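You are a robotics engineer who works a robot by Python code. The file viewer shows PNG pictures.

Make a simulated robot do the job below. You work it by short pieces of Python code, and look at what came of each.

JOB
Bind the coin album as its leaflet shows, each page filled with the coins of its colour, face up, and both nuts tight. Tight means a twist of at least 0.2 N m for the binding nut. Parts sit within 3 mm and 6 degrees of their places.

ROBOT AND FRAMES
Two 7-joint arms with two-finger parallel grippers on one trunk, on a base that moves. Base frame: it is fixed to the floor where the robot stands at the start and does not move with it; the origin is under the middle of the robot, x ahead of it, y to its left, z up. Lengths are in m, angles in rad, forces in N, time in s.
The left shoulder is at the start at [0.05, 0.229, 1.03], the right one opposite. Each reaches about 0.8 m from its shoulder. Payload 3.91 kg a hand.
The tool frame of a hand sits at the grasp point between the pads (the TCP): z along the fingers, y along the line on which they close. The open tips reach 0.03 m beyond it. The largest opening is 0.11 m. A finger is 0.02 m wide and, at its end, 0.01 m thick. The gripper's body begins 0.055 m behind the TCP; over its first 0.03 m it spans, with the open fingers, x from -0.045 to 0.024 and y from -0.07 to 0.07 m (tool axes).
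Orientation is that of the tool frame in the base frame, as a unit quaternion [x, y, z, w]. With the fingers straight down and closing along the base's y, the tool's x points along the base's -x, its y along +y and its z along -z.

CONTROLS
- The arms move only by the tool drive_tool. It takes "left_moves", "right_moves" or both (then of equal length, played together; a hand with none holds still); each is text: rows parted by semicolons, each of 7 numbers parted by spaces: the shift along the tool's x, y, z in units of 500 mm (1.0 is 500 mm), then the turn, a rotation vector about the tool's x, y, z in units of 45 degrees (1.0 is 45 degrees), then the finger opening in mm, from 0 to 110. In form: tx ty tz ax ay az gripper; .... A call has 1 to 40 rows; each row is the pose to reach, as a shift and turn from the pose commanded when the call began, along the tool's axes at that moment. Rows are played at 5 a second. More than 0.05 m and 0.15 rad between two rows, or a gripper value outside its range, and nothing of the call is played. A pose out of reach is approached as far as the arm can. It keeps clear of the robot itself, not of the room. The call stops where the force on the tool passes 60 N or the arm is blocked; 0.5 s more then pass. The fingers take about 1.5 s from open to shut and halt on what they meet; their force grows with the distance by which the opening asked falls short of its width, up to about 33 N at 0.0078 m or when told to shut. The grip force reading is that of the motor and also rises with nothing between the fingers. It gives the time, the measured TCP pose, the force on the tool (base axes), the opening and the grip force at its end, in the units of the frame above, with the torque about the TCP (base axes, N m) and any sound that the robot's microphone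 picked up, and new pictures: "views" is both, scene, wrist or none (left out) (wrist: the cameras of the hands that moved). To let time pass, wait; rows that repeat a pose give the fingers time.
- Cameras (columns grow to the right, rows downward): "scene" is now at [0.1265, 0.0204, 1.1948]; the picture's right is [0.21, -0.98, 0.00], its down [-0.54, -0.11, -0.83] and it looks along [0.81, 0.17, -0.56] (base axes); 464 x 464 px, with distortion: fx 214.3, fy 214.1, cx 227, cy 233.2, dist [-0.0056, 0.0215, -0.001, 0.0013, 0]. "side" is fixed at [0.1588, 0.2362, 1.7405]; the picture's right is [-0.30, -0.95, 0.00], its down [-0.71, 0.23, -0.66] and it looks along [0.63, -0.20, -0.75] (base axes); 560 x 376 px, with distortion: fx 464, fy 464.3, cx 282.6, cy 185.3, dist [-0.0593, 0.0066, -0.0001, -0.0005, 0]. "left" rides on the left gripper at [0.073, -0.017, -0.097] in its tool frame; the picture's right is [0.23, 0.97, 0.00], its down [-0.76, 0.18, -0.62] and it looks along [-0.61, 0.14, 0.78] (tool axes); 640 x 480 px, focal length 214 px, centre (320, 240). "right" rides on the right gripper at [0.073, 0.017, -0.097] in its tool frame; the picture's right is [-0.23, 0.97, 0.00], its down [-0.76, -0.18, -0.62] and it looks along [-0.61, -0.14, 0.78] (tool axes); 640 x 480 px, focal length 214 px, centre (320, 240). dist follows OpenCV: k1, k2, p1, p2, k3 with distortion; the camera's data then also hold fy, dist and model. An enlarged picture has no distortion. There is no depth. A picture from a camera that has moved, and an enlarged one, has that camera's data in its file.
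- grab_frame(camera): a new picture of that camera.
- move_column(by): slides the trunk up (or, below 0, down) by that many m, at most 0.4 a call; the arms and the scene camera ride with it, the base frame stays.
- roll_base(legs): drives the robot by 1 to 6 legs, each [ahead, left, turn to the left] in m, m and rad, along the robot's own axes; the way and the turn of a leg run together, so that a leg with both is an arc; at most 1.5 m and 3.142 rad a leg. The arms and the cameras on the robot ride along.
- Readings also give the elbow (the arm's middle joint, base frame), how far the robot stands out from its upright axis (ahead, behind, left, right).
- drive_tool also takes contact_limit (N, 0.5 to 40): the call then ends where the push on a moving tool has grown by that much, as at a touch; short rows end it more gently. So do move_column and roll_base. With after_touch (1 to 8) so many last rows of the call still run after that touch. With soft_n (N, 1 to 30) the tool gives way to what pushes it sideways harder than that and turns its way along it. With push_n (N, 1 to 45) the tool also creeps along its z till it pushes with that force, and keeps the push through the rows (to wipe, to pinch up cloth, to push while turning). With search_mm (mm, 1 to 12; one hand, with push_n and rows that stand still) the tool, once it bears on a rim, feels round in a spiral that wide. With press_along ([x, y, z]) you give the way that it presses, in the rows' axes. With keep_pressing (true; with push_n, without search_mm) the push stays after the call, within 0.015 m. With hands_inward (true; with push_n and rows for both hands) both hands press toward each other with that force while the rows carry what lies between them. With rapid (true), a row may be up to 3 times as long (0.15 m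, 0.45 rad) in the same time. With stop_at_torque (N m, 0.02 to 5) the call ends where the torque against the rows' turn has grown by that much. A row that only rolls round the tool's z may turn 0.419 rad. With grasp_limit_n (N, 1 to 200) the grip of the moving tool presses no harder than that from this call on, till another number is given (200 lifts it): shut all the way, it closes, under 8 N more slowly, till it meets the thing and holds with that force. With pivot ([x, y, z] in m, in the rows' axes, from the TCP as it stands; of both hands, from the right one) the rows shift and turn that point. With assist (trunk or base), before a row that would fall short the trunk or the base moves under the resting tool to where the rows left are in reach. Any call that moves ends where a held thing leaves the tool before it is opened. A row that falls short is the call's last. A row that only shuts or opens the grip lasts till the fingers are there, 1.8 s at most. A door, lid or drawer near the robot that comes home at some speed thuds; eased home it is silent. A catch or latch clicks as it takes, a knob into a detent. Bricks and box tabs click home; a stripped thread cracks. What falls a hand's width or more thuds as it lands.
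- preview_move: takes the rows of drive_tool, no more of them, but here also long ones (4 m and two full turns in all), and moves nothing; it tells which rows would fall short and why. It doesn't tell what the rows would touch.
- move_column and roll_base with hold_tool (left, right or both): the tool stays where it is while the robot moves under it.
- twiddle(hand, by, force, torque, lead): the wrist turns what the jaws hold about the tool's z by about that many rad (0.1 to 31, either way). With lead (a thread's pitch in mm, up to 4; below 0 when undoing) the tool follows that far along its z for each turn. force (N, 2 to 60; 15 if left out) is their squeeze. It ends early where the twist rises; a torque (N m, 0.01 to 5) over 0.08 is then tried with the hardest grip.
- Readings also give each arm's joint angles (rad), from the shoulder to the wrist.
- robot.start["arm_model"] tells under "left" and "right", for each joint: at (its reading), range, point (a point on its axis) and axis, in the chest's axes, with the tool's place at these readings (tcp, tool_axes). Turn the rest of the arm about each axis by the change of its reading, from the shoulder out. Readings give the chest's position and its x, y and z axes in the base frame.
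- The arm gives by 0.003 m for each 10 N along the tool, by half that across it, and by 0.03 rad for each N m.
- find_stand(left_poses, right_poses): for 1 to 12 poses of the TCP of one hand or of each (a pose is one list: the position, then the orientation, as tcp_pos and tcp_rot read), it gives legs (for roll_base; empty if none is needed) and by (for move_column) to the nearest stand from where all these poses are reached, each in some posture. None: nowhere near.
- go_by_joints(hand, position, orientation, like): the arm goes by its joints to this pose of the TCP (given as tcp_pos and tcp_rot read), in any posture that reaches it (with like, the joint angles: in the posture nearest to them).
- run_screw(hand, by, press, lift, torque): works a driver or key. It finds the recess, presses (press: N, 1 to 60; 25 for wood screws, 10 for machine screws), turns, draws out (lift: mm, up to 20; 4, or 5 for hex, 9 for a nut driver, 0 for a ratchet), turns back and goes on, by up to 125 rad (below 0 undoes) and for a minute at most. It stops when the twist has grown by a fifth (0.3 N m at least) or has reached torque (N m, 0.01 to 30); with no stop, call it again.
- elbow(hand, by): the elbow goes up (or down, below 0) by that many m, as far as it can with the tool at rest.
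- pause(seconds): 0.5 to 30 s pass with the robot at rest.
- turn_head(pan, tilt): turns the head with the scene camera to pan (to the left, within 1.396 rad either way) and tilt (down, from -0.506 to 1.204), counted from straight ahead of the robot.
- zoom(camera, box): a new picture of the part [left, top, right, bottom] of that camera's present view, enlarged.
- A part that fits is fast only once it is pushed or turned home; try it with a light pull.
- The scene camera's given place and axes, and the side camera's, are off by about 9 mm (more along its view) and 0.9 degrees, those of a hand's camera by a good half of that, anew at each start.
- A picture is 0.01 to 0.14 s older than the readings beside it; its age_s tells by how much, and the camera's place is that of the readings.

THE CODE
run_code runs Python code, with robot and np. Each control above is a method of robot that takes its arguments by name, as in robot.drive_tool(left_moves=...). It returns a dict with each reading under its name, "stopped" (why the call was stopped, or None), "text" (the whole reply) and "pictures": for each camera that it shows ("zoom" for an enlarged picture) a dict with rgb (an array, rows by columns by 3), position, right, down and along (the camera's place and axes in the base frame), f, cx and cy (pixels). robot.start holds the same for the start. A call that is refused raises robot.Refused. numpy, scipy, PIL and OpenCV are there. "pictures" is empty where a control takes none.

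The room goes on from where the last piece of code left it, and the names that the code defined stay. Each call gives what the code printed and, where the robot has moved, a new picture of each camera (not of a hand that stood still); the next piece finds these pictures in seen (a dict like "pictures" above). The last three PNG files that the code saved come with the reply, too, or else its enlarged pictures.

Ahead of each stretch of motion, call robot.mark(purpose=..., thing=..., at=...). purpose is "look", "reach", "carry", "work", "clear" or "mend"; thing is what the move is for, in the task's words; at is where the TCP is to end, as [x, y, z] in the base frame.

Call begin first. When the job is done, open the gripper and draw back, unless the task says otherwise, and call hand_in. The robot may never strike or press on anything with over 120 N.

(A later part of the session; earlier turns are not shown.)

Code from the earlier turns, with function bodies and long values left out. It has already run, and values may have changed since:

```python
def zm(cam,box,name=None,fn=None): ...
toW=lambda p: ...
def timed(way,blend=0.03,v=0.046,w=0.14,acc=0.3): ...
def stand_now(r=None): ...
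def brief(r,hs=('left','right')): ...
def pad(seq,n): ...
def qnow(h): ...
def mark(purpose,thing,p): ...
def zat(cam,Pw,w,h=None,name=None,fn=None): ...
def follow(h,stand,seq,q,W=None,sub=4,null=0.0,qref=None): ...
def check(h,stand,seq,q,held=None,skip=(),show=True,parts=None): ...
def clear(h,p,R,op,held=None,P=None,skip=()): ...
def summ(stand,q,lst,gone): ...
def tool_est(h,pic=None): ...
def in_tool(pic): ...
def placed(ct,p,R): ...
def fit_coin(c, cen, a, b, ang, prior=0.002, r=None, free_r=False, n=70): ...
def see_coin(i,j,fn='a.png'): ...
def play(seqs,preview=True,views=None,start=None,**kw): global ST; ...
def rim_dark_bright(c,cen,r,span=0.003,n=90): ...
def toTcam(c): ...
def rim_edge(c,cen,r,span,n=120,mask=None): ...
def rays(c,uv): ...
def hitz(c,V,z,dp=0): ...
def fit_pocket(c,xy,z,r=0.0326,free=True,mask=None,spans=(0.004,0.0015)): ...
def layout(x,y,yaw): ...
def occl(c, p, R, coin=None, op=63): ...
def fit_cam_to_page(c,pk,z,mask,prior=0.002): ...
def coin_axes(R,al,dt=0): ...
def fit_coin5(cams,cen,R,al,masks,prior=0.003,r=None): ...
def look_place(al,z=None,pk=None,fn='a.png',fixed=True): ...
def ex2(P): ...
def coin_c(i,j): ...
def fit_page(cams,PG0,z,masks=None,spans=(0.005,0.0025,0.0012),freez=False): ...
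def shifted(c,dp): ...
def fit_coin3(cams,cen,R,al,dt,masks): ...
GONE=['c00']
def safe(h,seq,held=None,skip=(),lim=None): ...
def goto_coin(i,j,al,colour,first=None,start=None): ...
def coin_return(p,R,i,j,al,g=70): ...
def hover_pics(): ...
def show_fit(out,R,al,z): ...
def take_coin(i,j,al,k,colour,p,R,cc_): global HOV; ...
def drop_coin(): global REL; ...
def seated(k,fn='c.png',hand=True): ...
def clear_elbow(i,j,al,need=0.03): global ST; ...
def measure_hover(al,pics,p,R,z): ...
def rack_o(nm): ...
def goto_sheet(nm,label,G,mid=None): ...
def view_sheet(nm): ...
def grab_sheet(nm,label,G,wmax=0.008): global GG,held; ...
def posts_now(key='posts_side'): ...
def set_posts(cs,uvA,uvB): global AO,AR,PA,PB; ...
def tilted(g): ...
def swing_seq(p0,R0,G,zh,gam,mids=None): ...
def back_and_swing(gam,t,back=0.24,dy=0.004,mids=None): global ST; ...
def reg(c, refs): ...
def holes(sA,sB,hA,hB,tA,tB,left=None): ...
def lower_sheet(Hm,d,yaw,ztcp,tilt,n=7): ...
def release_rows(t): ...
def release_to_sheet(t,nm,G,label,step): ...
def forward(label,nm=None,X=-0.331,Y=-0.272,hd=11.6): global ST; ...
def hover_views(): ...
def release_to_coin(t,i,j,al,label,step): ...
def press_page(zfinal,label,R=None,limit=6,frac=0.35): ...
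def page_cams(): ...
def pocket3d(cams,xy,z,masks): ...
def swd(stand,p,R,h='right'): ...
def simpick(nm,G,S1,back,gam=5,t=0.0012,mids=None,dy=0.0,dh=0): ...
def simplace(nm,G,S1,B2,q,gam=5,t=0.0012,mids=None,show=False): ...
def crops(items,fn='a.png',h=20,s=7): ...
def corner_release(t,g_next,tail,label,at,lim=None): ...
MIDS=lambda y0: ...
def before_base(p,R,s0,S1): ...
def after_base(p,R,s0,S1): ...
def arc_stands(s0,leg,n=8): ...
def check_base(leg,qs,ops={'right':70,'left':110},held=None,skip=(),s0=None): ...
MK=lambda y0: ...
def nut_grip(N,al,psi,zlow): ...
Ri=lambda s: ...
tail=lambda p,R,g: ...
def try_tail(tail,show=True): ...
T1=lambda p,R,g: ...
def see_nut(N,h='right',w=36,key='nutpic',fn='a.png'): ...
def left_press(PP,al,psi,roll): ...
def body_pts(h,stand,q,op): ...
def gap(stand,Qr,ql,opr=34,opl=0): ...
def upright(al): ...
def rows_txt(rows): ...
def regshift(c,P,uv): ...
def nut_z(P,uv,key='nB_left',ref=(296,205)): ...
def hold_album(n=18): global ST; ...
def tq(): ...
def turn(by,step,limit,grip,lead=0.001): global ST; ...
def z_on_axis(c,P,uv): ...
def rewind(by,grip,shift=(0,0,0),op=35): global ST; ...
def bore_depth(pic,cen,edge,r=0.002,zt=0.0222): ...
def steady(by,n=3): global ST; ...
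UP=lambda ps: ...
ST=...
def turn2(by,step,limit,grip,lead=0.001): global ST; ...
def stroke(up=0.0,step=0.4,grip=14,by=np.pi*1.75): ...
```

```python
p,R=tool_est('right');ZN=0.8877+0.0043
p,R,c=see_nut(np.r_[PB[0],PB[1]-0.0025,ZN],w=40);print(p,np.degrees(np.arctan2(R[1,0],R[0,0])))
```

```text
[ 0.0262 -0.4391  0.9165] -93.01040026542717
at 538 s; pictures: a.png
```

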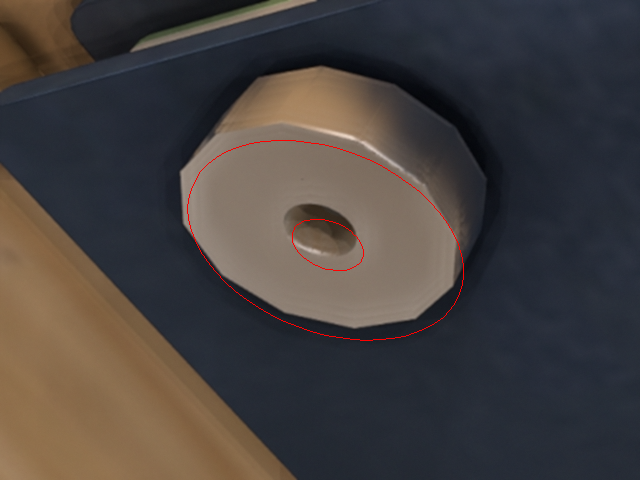

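```python
NB=hitz(c,rays(c,[(320,229)]),ZN)[0];print(NB)
psA=-93.0;psB=-14.9;pb=np.r_[NB[:2],0.9162]
way=[(p,R,38),(p+[0,0,0.016],UP(psA+4),38,0.6),((p+pb)/2+[0,0,0.024],UP(psA+40),38),(pb+[0,0,0.016],UP(psB-2),38,0.4),(pb,UP(psB),38,0.25)]
seq=[(p,R,38)]+timed(way,blend=0.008)
Q=follow('right',stand_now(),seq,qnow('right'));g_=gap(stand_now(),Q,qnow('left'),opr=38);print(g_,np.round(Q[-1],2))
check('right',stand_now(),seq,qnow('right'),skip=GONE+['posts','nutB'])
if g_.min()>30 and check.best['arm'][0]>0.04:
    mark('reach','nut',pb);r=play({'right':seq},start={'right':(p,R)},views='none')
    if r is not None:
        brief(ST,['right','left']);p,R,c=see_nut(NB,w=50);print(p-pb)
```

```text
[ 0.1163 -0.4398  0.892 ]
[ 97  98 100 101 103 106 107 108 108 109 109 109 109 109 108 108 108 107 108 108 106 105] [ 0.55  1.27 -0.94  1.94 -1.95  1.32  1.33]
22 rows; err 0.0; marg 0.05 j7@0; fing 9 album@0; body 94 album@21; cam 69 leaflet@10; wrist 117 leaflet@21; arm 98 leaflet@21 | elb [-0.04 -0.68  1.19]
t 542.7 stopped: None stand [-0.369 -0.266 25.795  1.271]
right T [ 0.1164 -0.4411  0.9157] z [-0.0006 -0.0019 -1.    ] w 0.0384 gf 0.0 F [-0.  -0.4  1. ] M [-0.03  0.    0.02] q [0.527, 1.269, -0.923, 1.934, -1.955, 1.33, 1.34] elb [-0.04 -0.69  1.18]
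left T [ 0.0266 -0.2689  0.9073] z [ 0.4543 -0.5774 -0.6784] w 0.0002 gf 23.6 F [-1.3 -0.4 18.8] M [-0.12 -0.24  0.02] q [1.143, 0.119, -1.885, 1.625, -2.491, 0.503, 2.337] elb [-0.18  0.1   1.13]
>> right joints allow a turn about the tool's z of: [2.269, -4.363]
[ 0.0001 -0.0016 -0.0004]
at 543 s; pictures: scene, right, side, a.png
```

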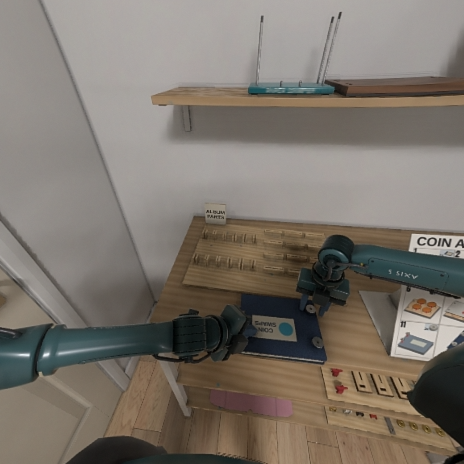

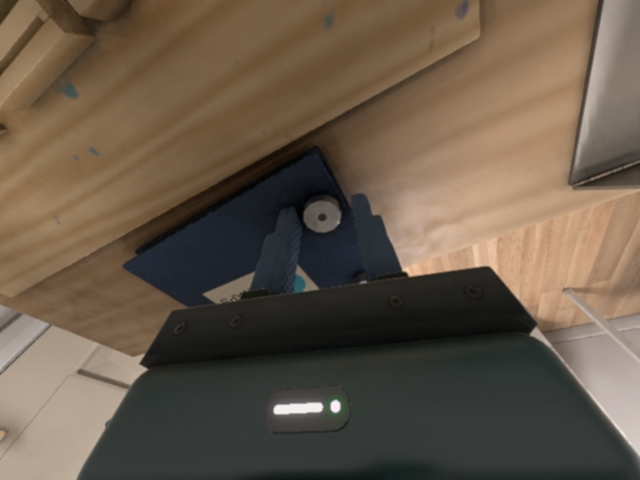

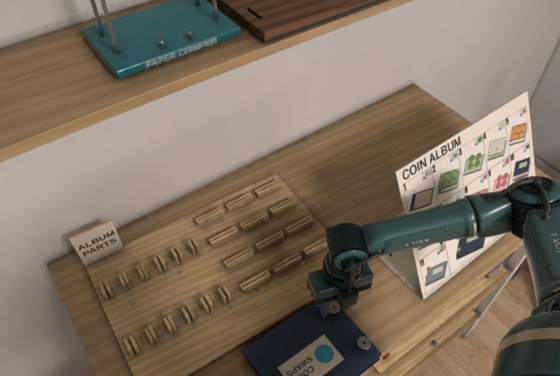

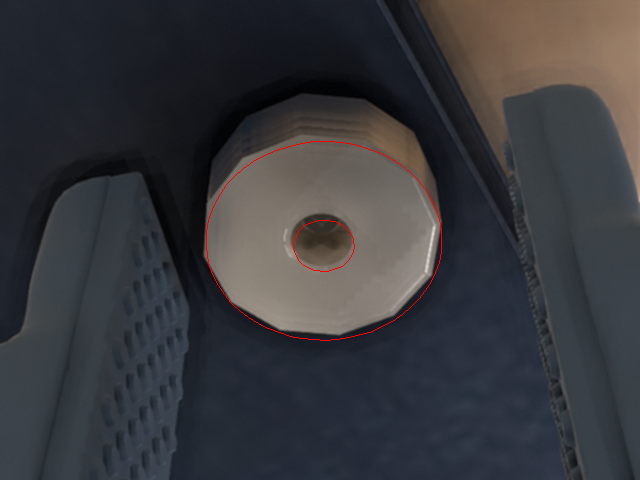

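```python
nt=hitz(c,rays(c,[(322,239.5)]),ZN)[0];off=R.T@(nt-p);print('nut top in tool',np.round(off*1000,1))
sh=np.array([off[0]-0.0004,off[1],0]);mark('work','nut',np.r_[nt[:2],0.916])
ST=robot.drive_tool(right_moves=rows_txt([(sh,0,38),(sh,0,38),(sh,0,0)]),grasp_limit_n=200,views='none');brief(ST,['right']);print('twist',tq())
if not ST['stopped'] and 0.021<ST['right_gripper_width']<0.027:
    r=turn(0.4,0.02,0.3,200);print(ST['right_wrist_torque'],[l for l in ST['text'].split('\n') if 'sound' in l or 'crack' in l or 'heard' in l])
    zm('right',[305,200,345,230],'boreB3','b.png')
```

```text
nut top in tool [ 0.4 -1.6 23.8]
t 543.7 stopped: None stand [-0.369 -0.266 25.799  1.271]
right T [ 0.1178 -0.4396  0.9145] z [ 0.  0. -1.] w 0.0236 gf 32.6 F [ 0.1 -0.3 -0.1] M [-0.02 -0.02  0.07] q [0.531, 1.264, -0.923, 1.932, -1.958, 1.332, 1.34] elb [-0.04 -0.68  1.19]
>> right joints allow a turn about the tool's z of: [2.269, -4.363]
twist 0.06999999999999997
t 544.7 stopped: stopped in row 3 (right hand): the torque grew by the amount asked; the commanded pose is now the measured one stand [-0.369 -0.266 25.791  1.271]
right T [ 0.1178 -0.4396  0.9145] z [ 0.0038 -0.0012 -1.    ] w 0.0235 gf 33.1 F [-1.   0.7  2.1] M [ 0.01 -0.01  0.08] q [0.529, 1.264, -0.922, 1.934, -1.963, 1.333, 1.351] elb [-0.04 -0.68  1.18]
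>> right joints allow a turn about the tool's z of: [2.269, -4.363]
>> stopped in row 3 (right hand): the torque grew by the amount asked; the commanded pose is now the measured one
turned 0.008 twist 0.08 left F [-0.3, 1.2, 17.4]
[0.01, -0.01, 0.08] []
at 545 s; pictures: scene, right, side, b.png
```

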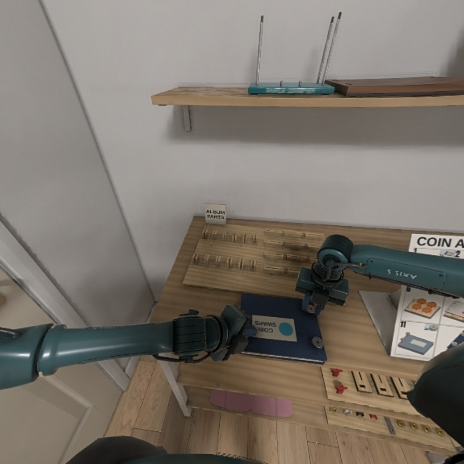

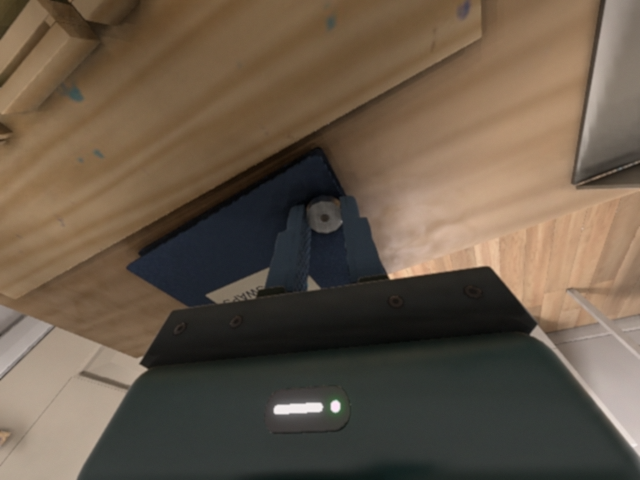

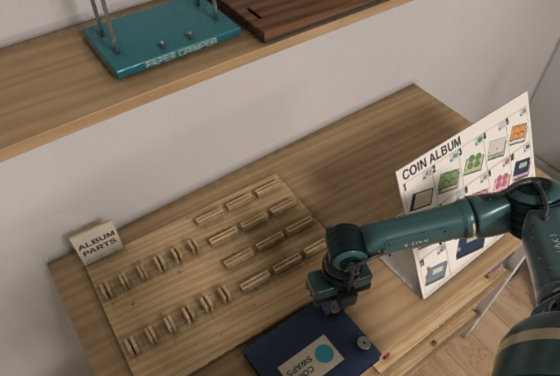

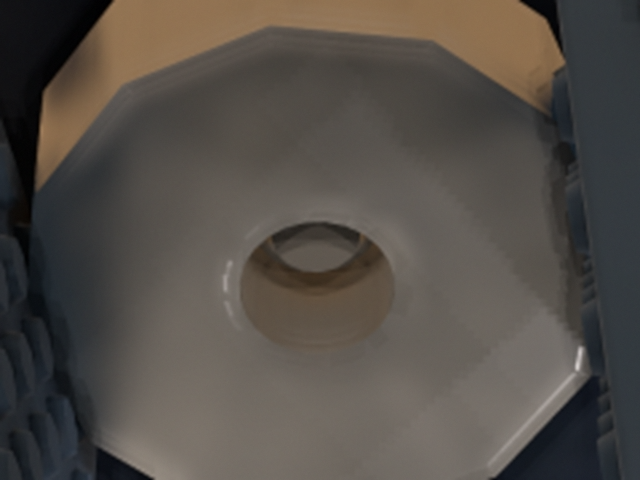

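```python
p,R=tool_est('right');pl,Rl_=tool_est('left');s0=stand_now()
sr=[(p,R,45)]+timed([(p,R,45),(p+[0,0,0.05],R,45),(np.array([0.09,-0.40,1.05]),R,45)],blend=0.02)
sl=[(pl,Rl_,0)]+timed([(pl,Rl_,0),(pl+[0,0,0.04],Rl_,0,0.7),(np.array([-0.04,-0.16,1.03]),Rl_,0)],blend=0.02)
sl=[(a,b,0 if a[2]<pl[2]+0.045 else 70) for a,b,g in sl];n=max(len(sr),len(sl))
Qr=follow('right',s0,pad(sr,n),qnow('right'));Ql=follow('left',s0,pad(sl,n),qnow('left'))
g_=[int(gap(s0,[a],b,opr=45,opl=70)[0]) for a,b in zip(Qr,Ql)];print(g_)
check('right',s0,sr[2:],qnow('right'),skip=GONE+['posts','nutB']);a1=check.best['arm'][0];check('left',s0,sl[2:],qnow('left'),skip=GONE);a2=check.best['arm'][0]
if min(g_)>30 and min(a1,a2)>0.03:
    mark('clear','album',sr[-1][0]);r=play({'right':sr,'left':sl},start={'right':(p,R),'left':(pl,Rl_)},views='none')
    if r is not None:
        brief(ST,['right','left']);cen=toW(np.array([0.07,-0.35,0.875]))
        zat('scene',cen,120,fn='a.png');zat('left',cen,170,fn='b.png');zat('scene',toW(np.array([0.1,-0.8,1.0])),130,fn='c.png')
```

```text
[77, 77, 77, 94, 113, 128, 140, 148, 152]
6 rows; err 0.0; marg 0.31 j6@5; fing 39 album@0; body 97 leaflet@0; cam 110 leaflet@1; wrist 120 leaflet@0; arm 107 leaflet@0 | elb [-0.02 -0.68  1.2 ]
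7 rows; err 0.0; marg 0.33 j4@6; fing 32 album@1; body 68 table@0; cam 98 table@0; wrist 123 album@0; arm 92 lwall@6 | elb [-0.25  0.21  1.23]
t 547.9 stopped: None stand [-0.369 -0.267 25.799  1.272]
right T [ 0.0919 -0.4003  1.05  ] z [ 0.0038 -0.0012 -1.    ] w 0.0453 gf 0.1 F [ 0.   0.3 -0.1] M [-0.02 -0.02  0.03] q [0.761, 1.262, -0.775, 2.175, -1.752, 1.705, 1.538] elb [-0.02 -0.68  1.2 ]
left T [-0.0399 -0.1597  1.0229] z [ 0.4418 -0.5656 -0.6963] w 0.0694 gf 0.1 F [ 0.1  0.2 -0.2] M [-0.02 -0.    0.02] q [1.456, 0.56, -1.881, 2.164, -2.264, 0.579, 2.29] elb [-0.24  0.21  1.24]
>> left joints allow a turn about the tool's z of: [6.109, -1.745]
>> right joints allow a turn about the tool's z of: [1.396, -4.538]
at 548 s; pictures: scene, right, left, side, a.png, b.png, c.png
```

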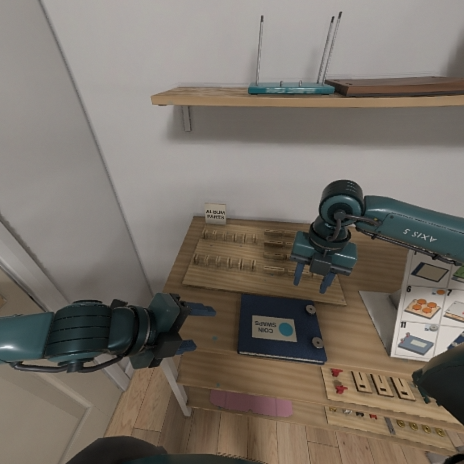

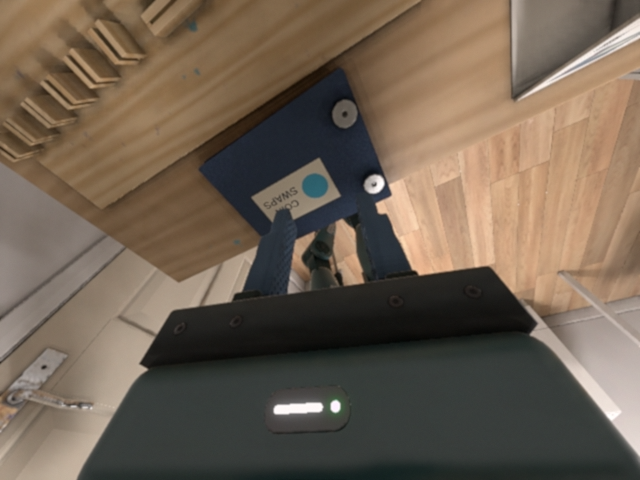

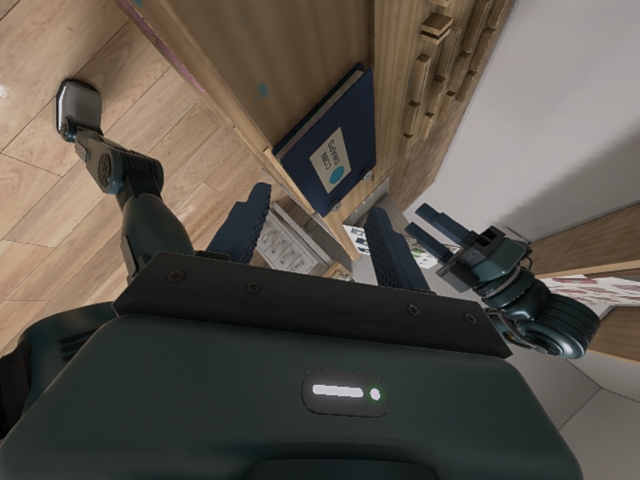

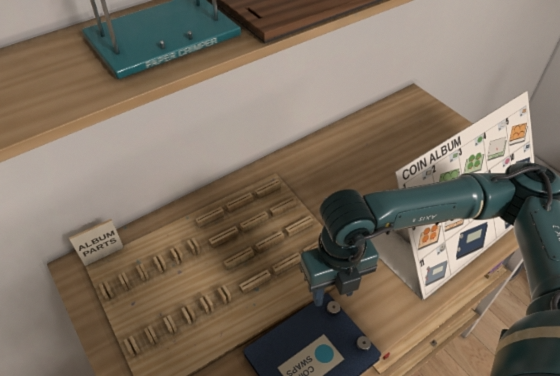

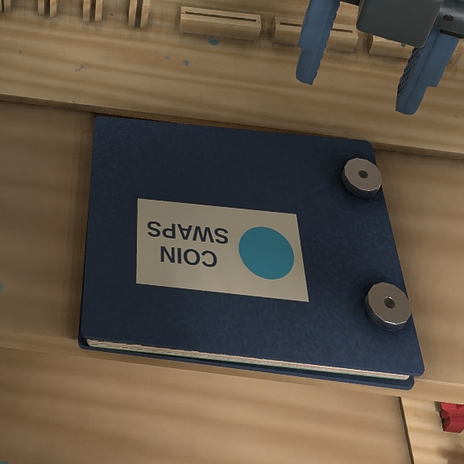

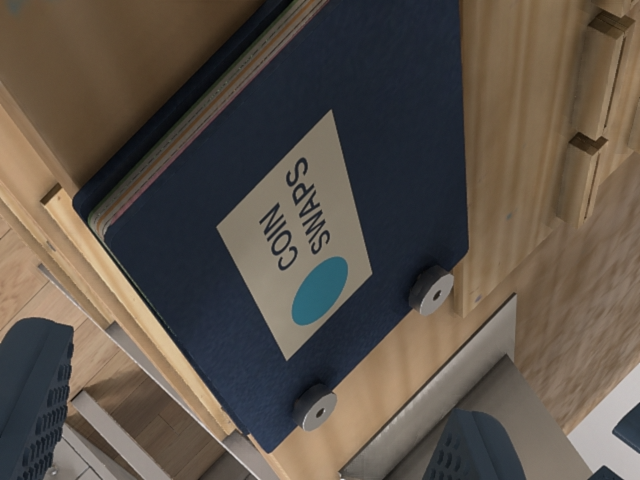

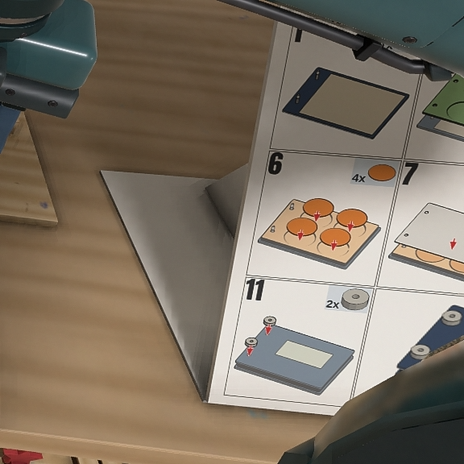

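```python
zat('left',toW(np.array([0.07,-0.25,0.87])),150,fn='a.png');zat('scene',toW(np.array([-0.008,-0.35,0.87])),100,fn='b.png');zm('side',[395,185,545,295],'leaf_end','c.png')
print(ST['text'])
```

```text
t: 547.9
left_tcp_pos: [0.2967, 0.2168, 1.0254]
left_tcp_rot: [0.771, 0.504, 0.154, 0.358]
left_wrist_force: [0.0, 0.2, -0.2]
left_wrist_torque: [-0.02, -0.01, 0.02]
left_gripper_width: 0.0694
left_grip_force: 0.1
left_joint angles: [1.456, 0.56, -1.881, 2.164, -2.264, 0.579, 2.29]
left_elbow: [-0.014, 0.5046, 1.2377]
right_tcp_pos: [0.4979, 0.0303, 1.0525]
right_tcp_rot: [1.0, 0.021, 0.002, 0.0]
right_wrist_force: [-0.1, 0.3, -0.1]
right_wrist_torque: [-0.01, -0.02, 0.03]
right_gripper_width: 0.0453
right_grip_force: 0.1
right_joint angles: [0.761, 1.262, -0.775, 2.175, -1.752, 1.705, 1.538]
right_elbow: [0.4775, -0.2692, 1.207]
left joints allow a turn about the tool's z of: [6.109, -1.745]
right joints allow a turn about the tool's z of: [1.396, -4.538]
trunk travel left (down, up): [-0.493, 0.01]
robot x, y, heading: [0.0198, 0.009, 0.772]
stands out: [0.42, 0.295, 0.442, 0.59]
chest position: [0.019, 0.0106, 1.2741]
chest axes: [[0.7162, 0.6979, 0.0], [-0.6979, 0.7162, 0.0], [0.0, 0.0, 1.0]]
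head pan, tilt: [-0.328, 0.681]
at 548 s; pictures: a.png, b.png, c.png
```

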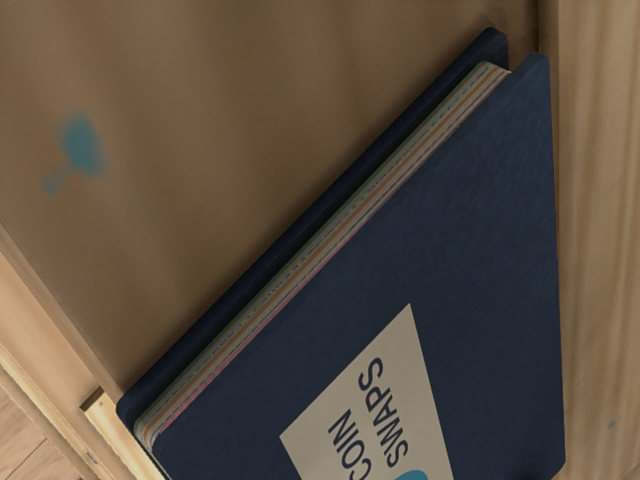

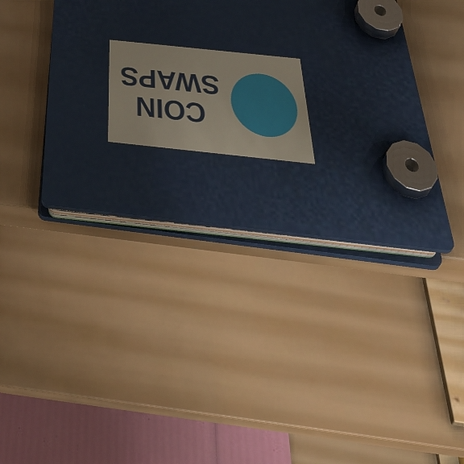

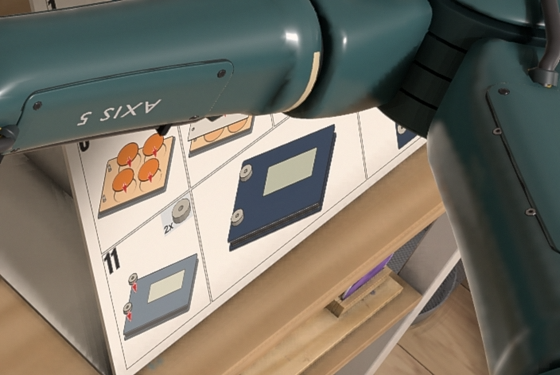

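Request:
hand_in()

```text
Handed in.
```

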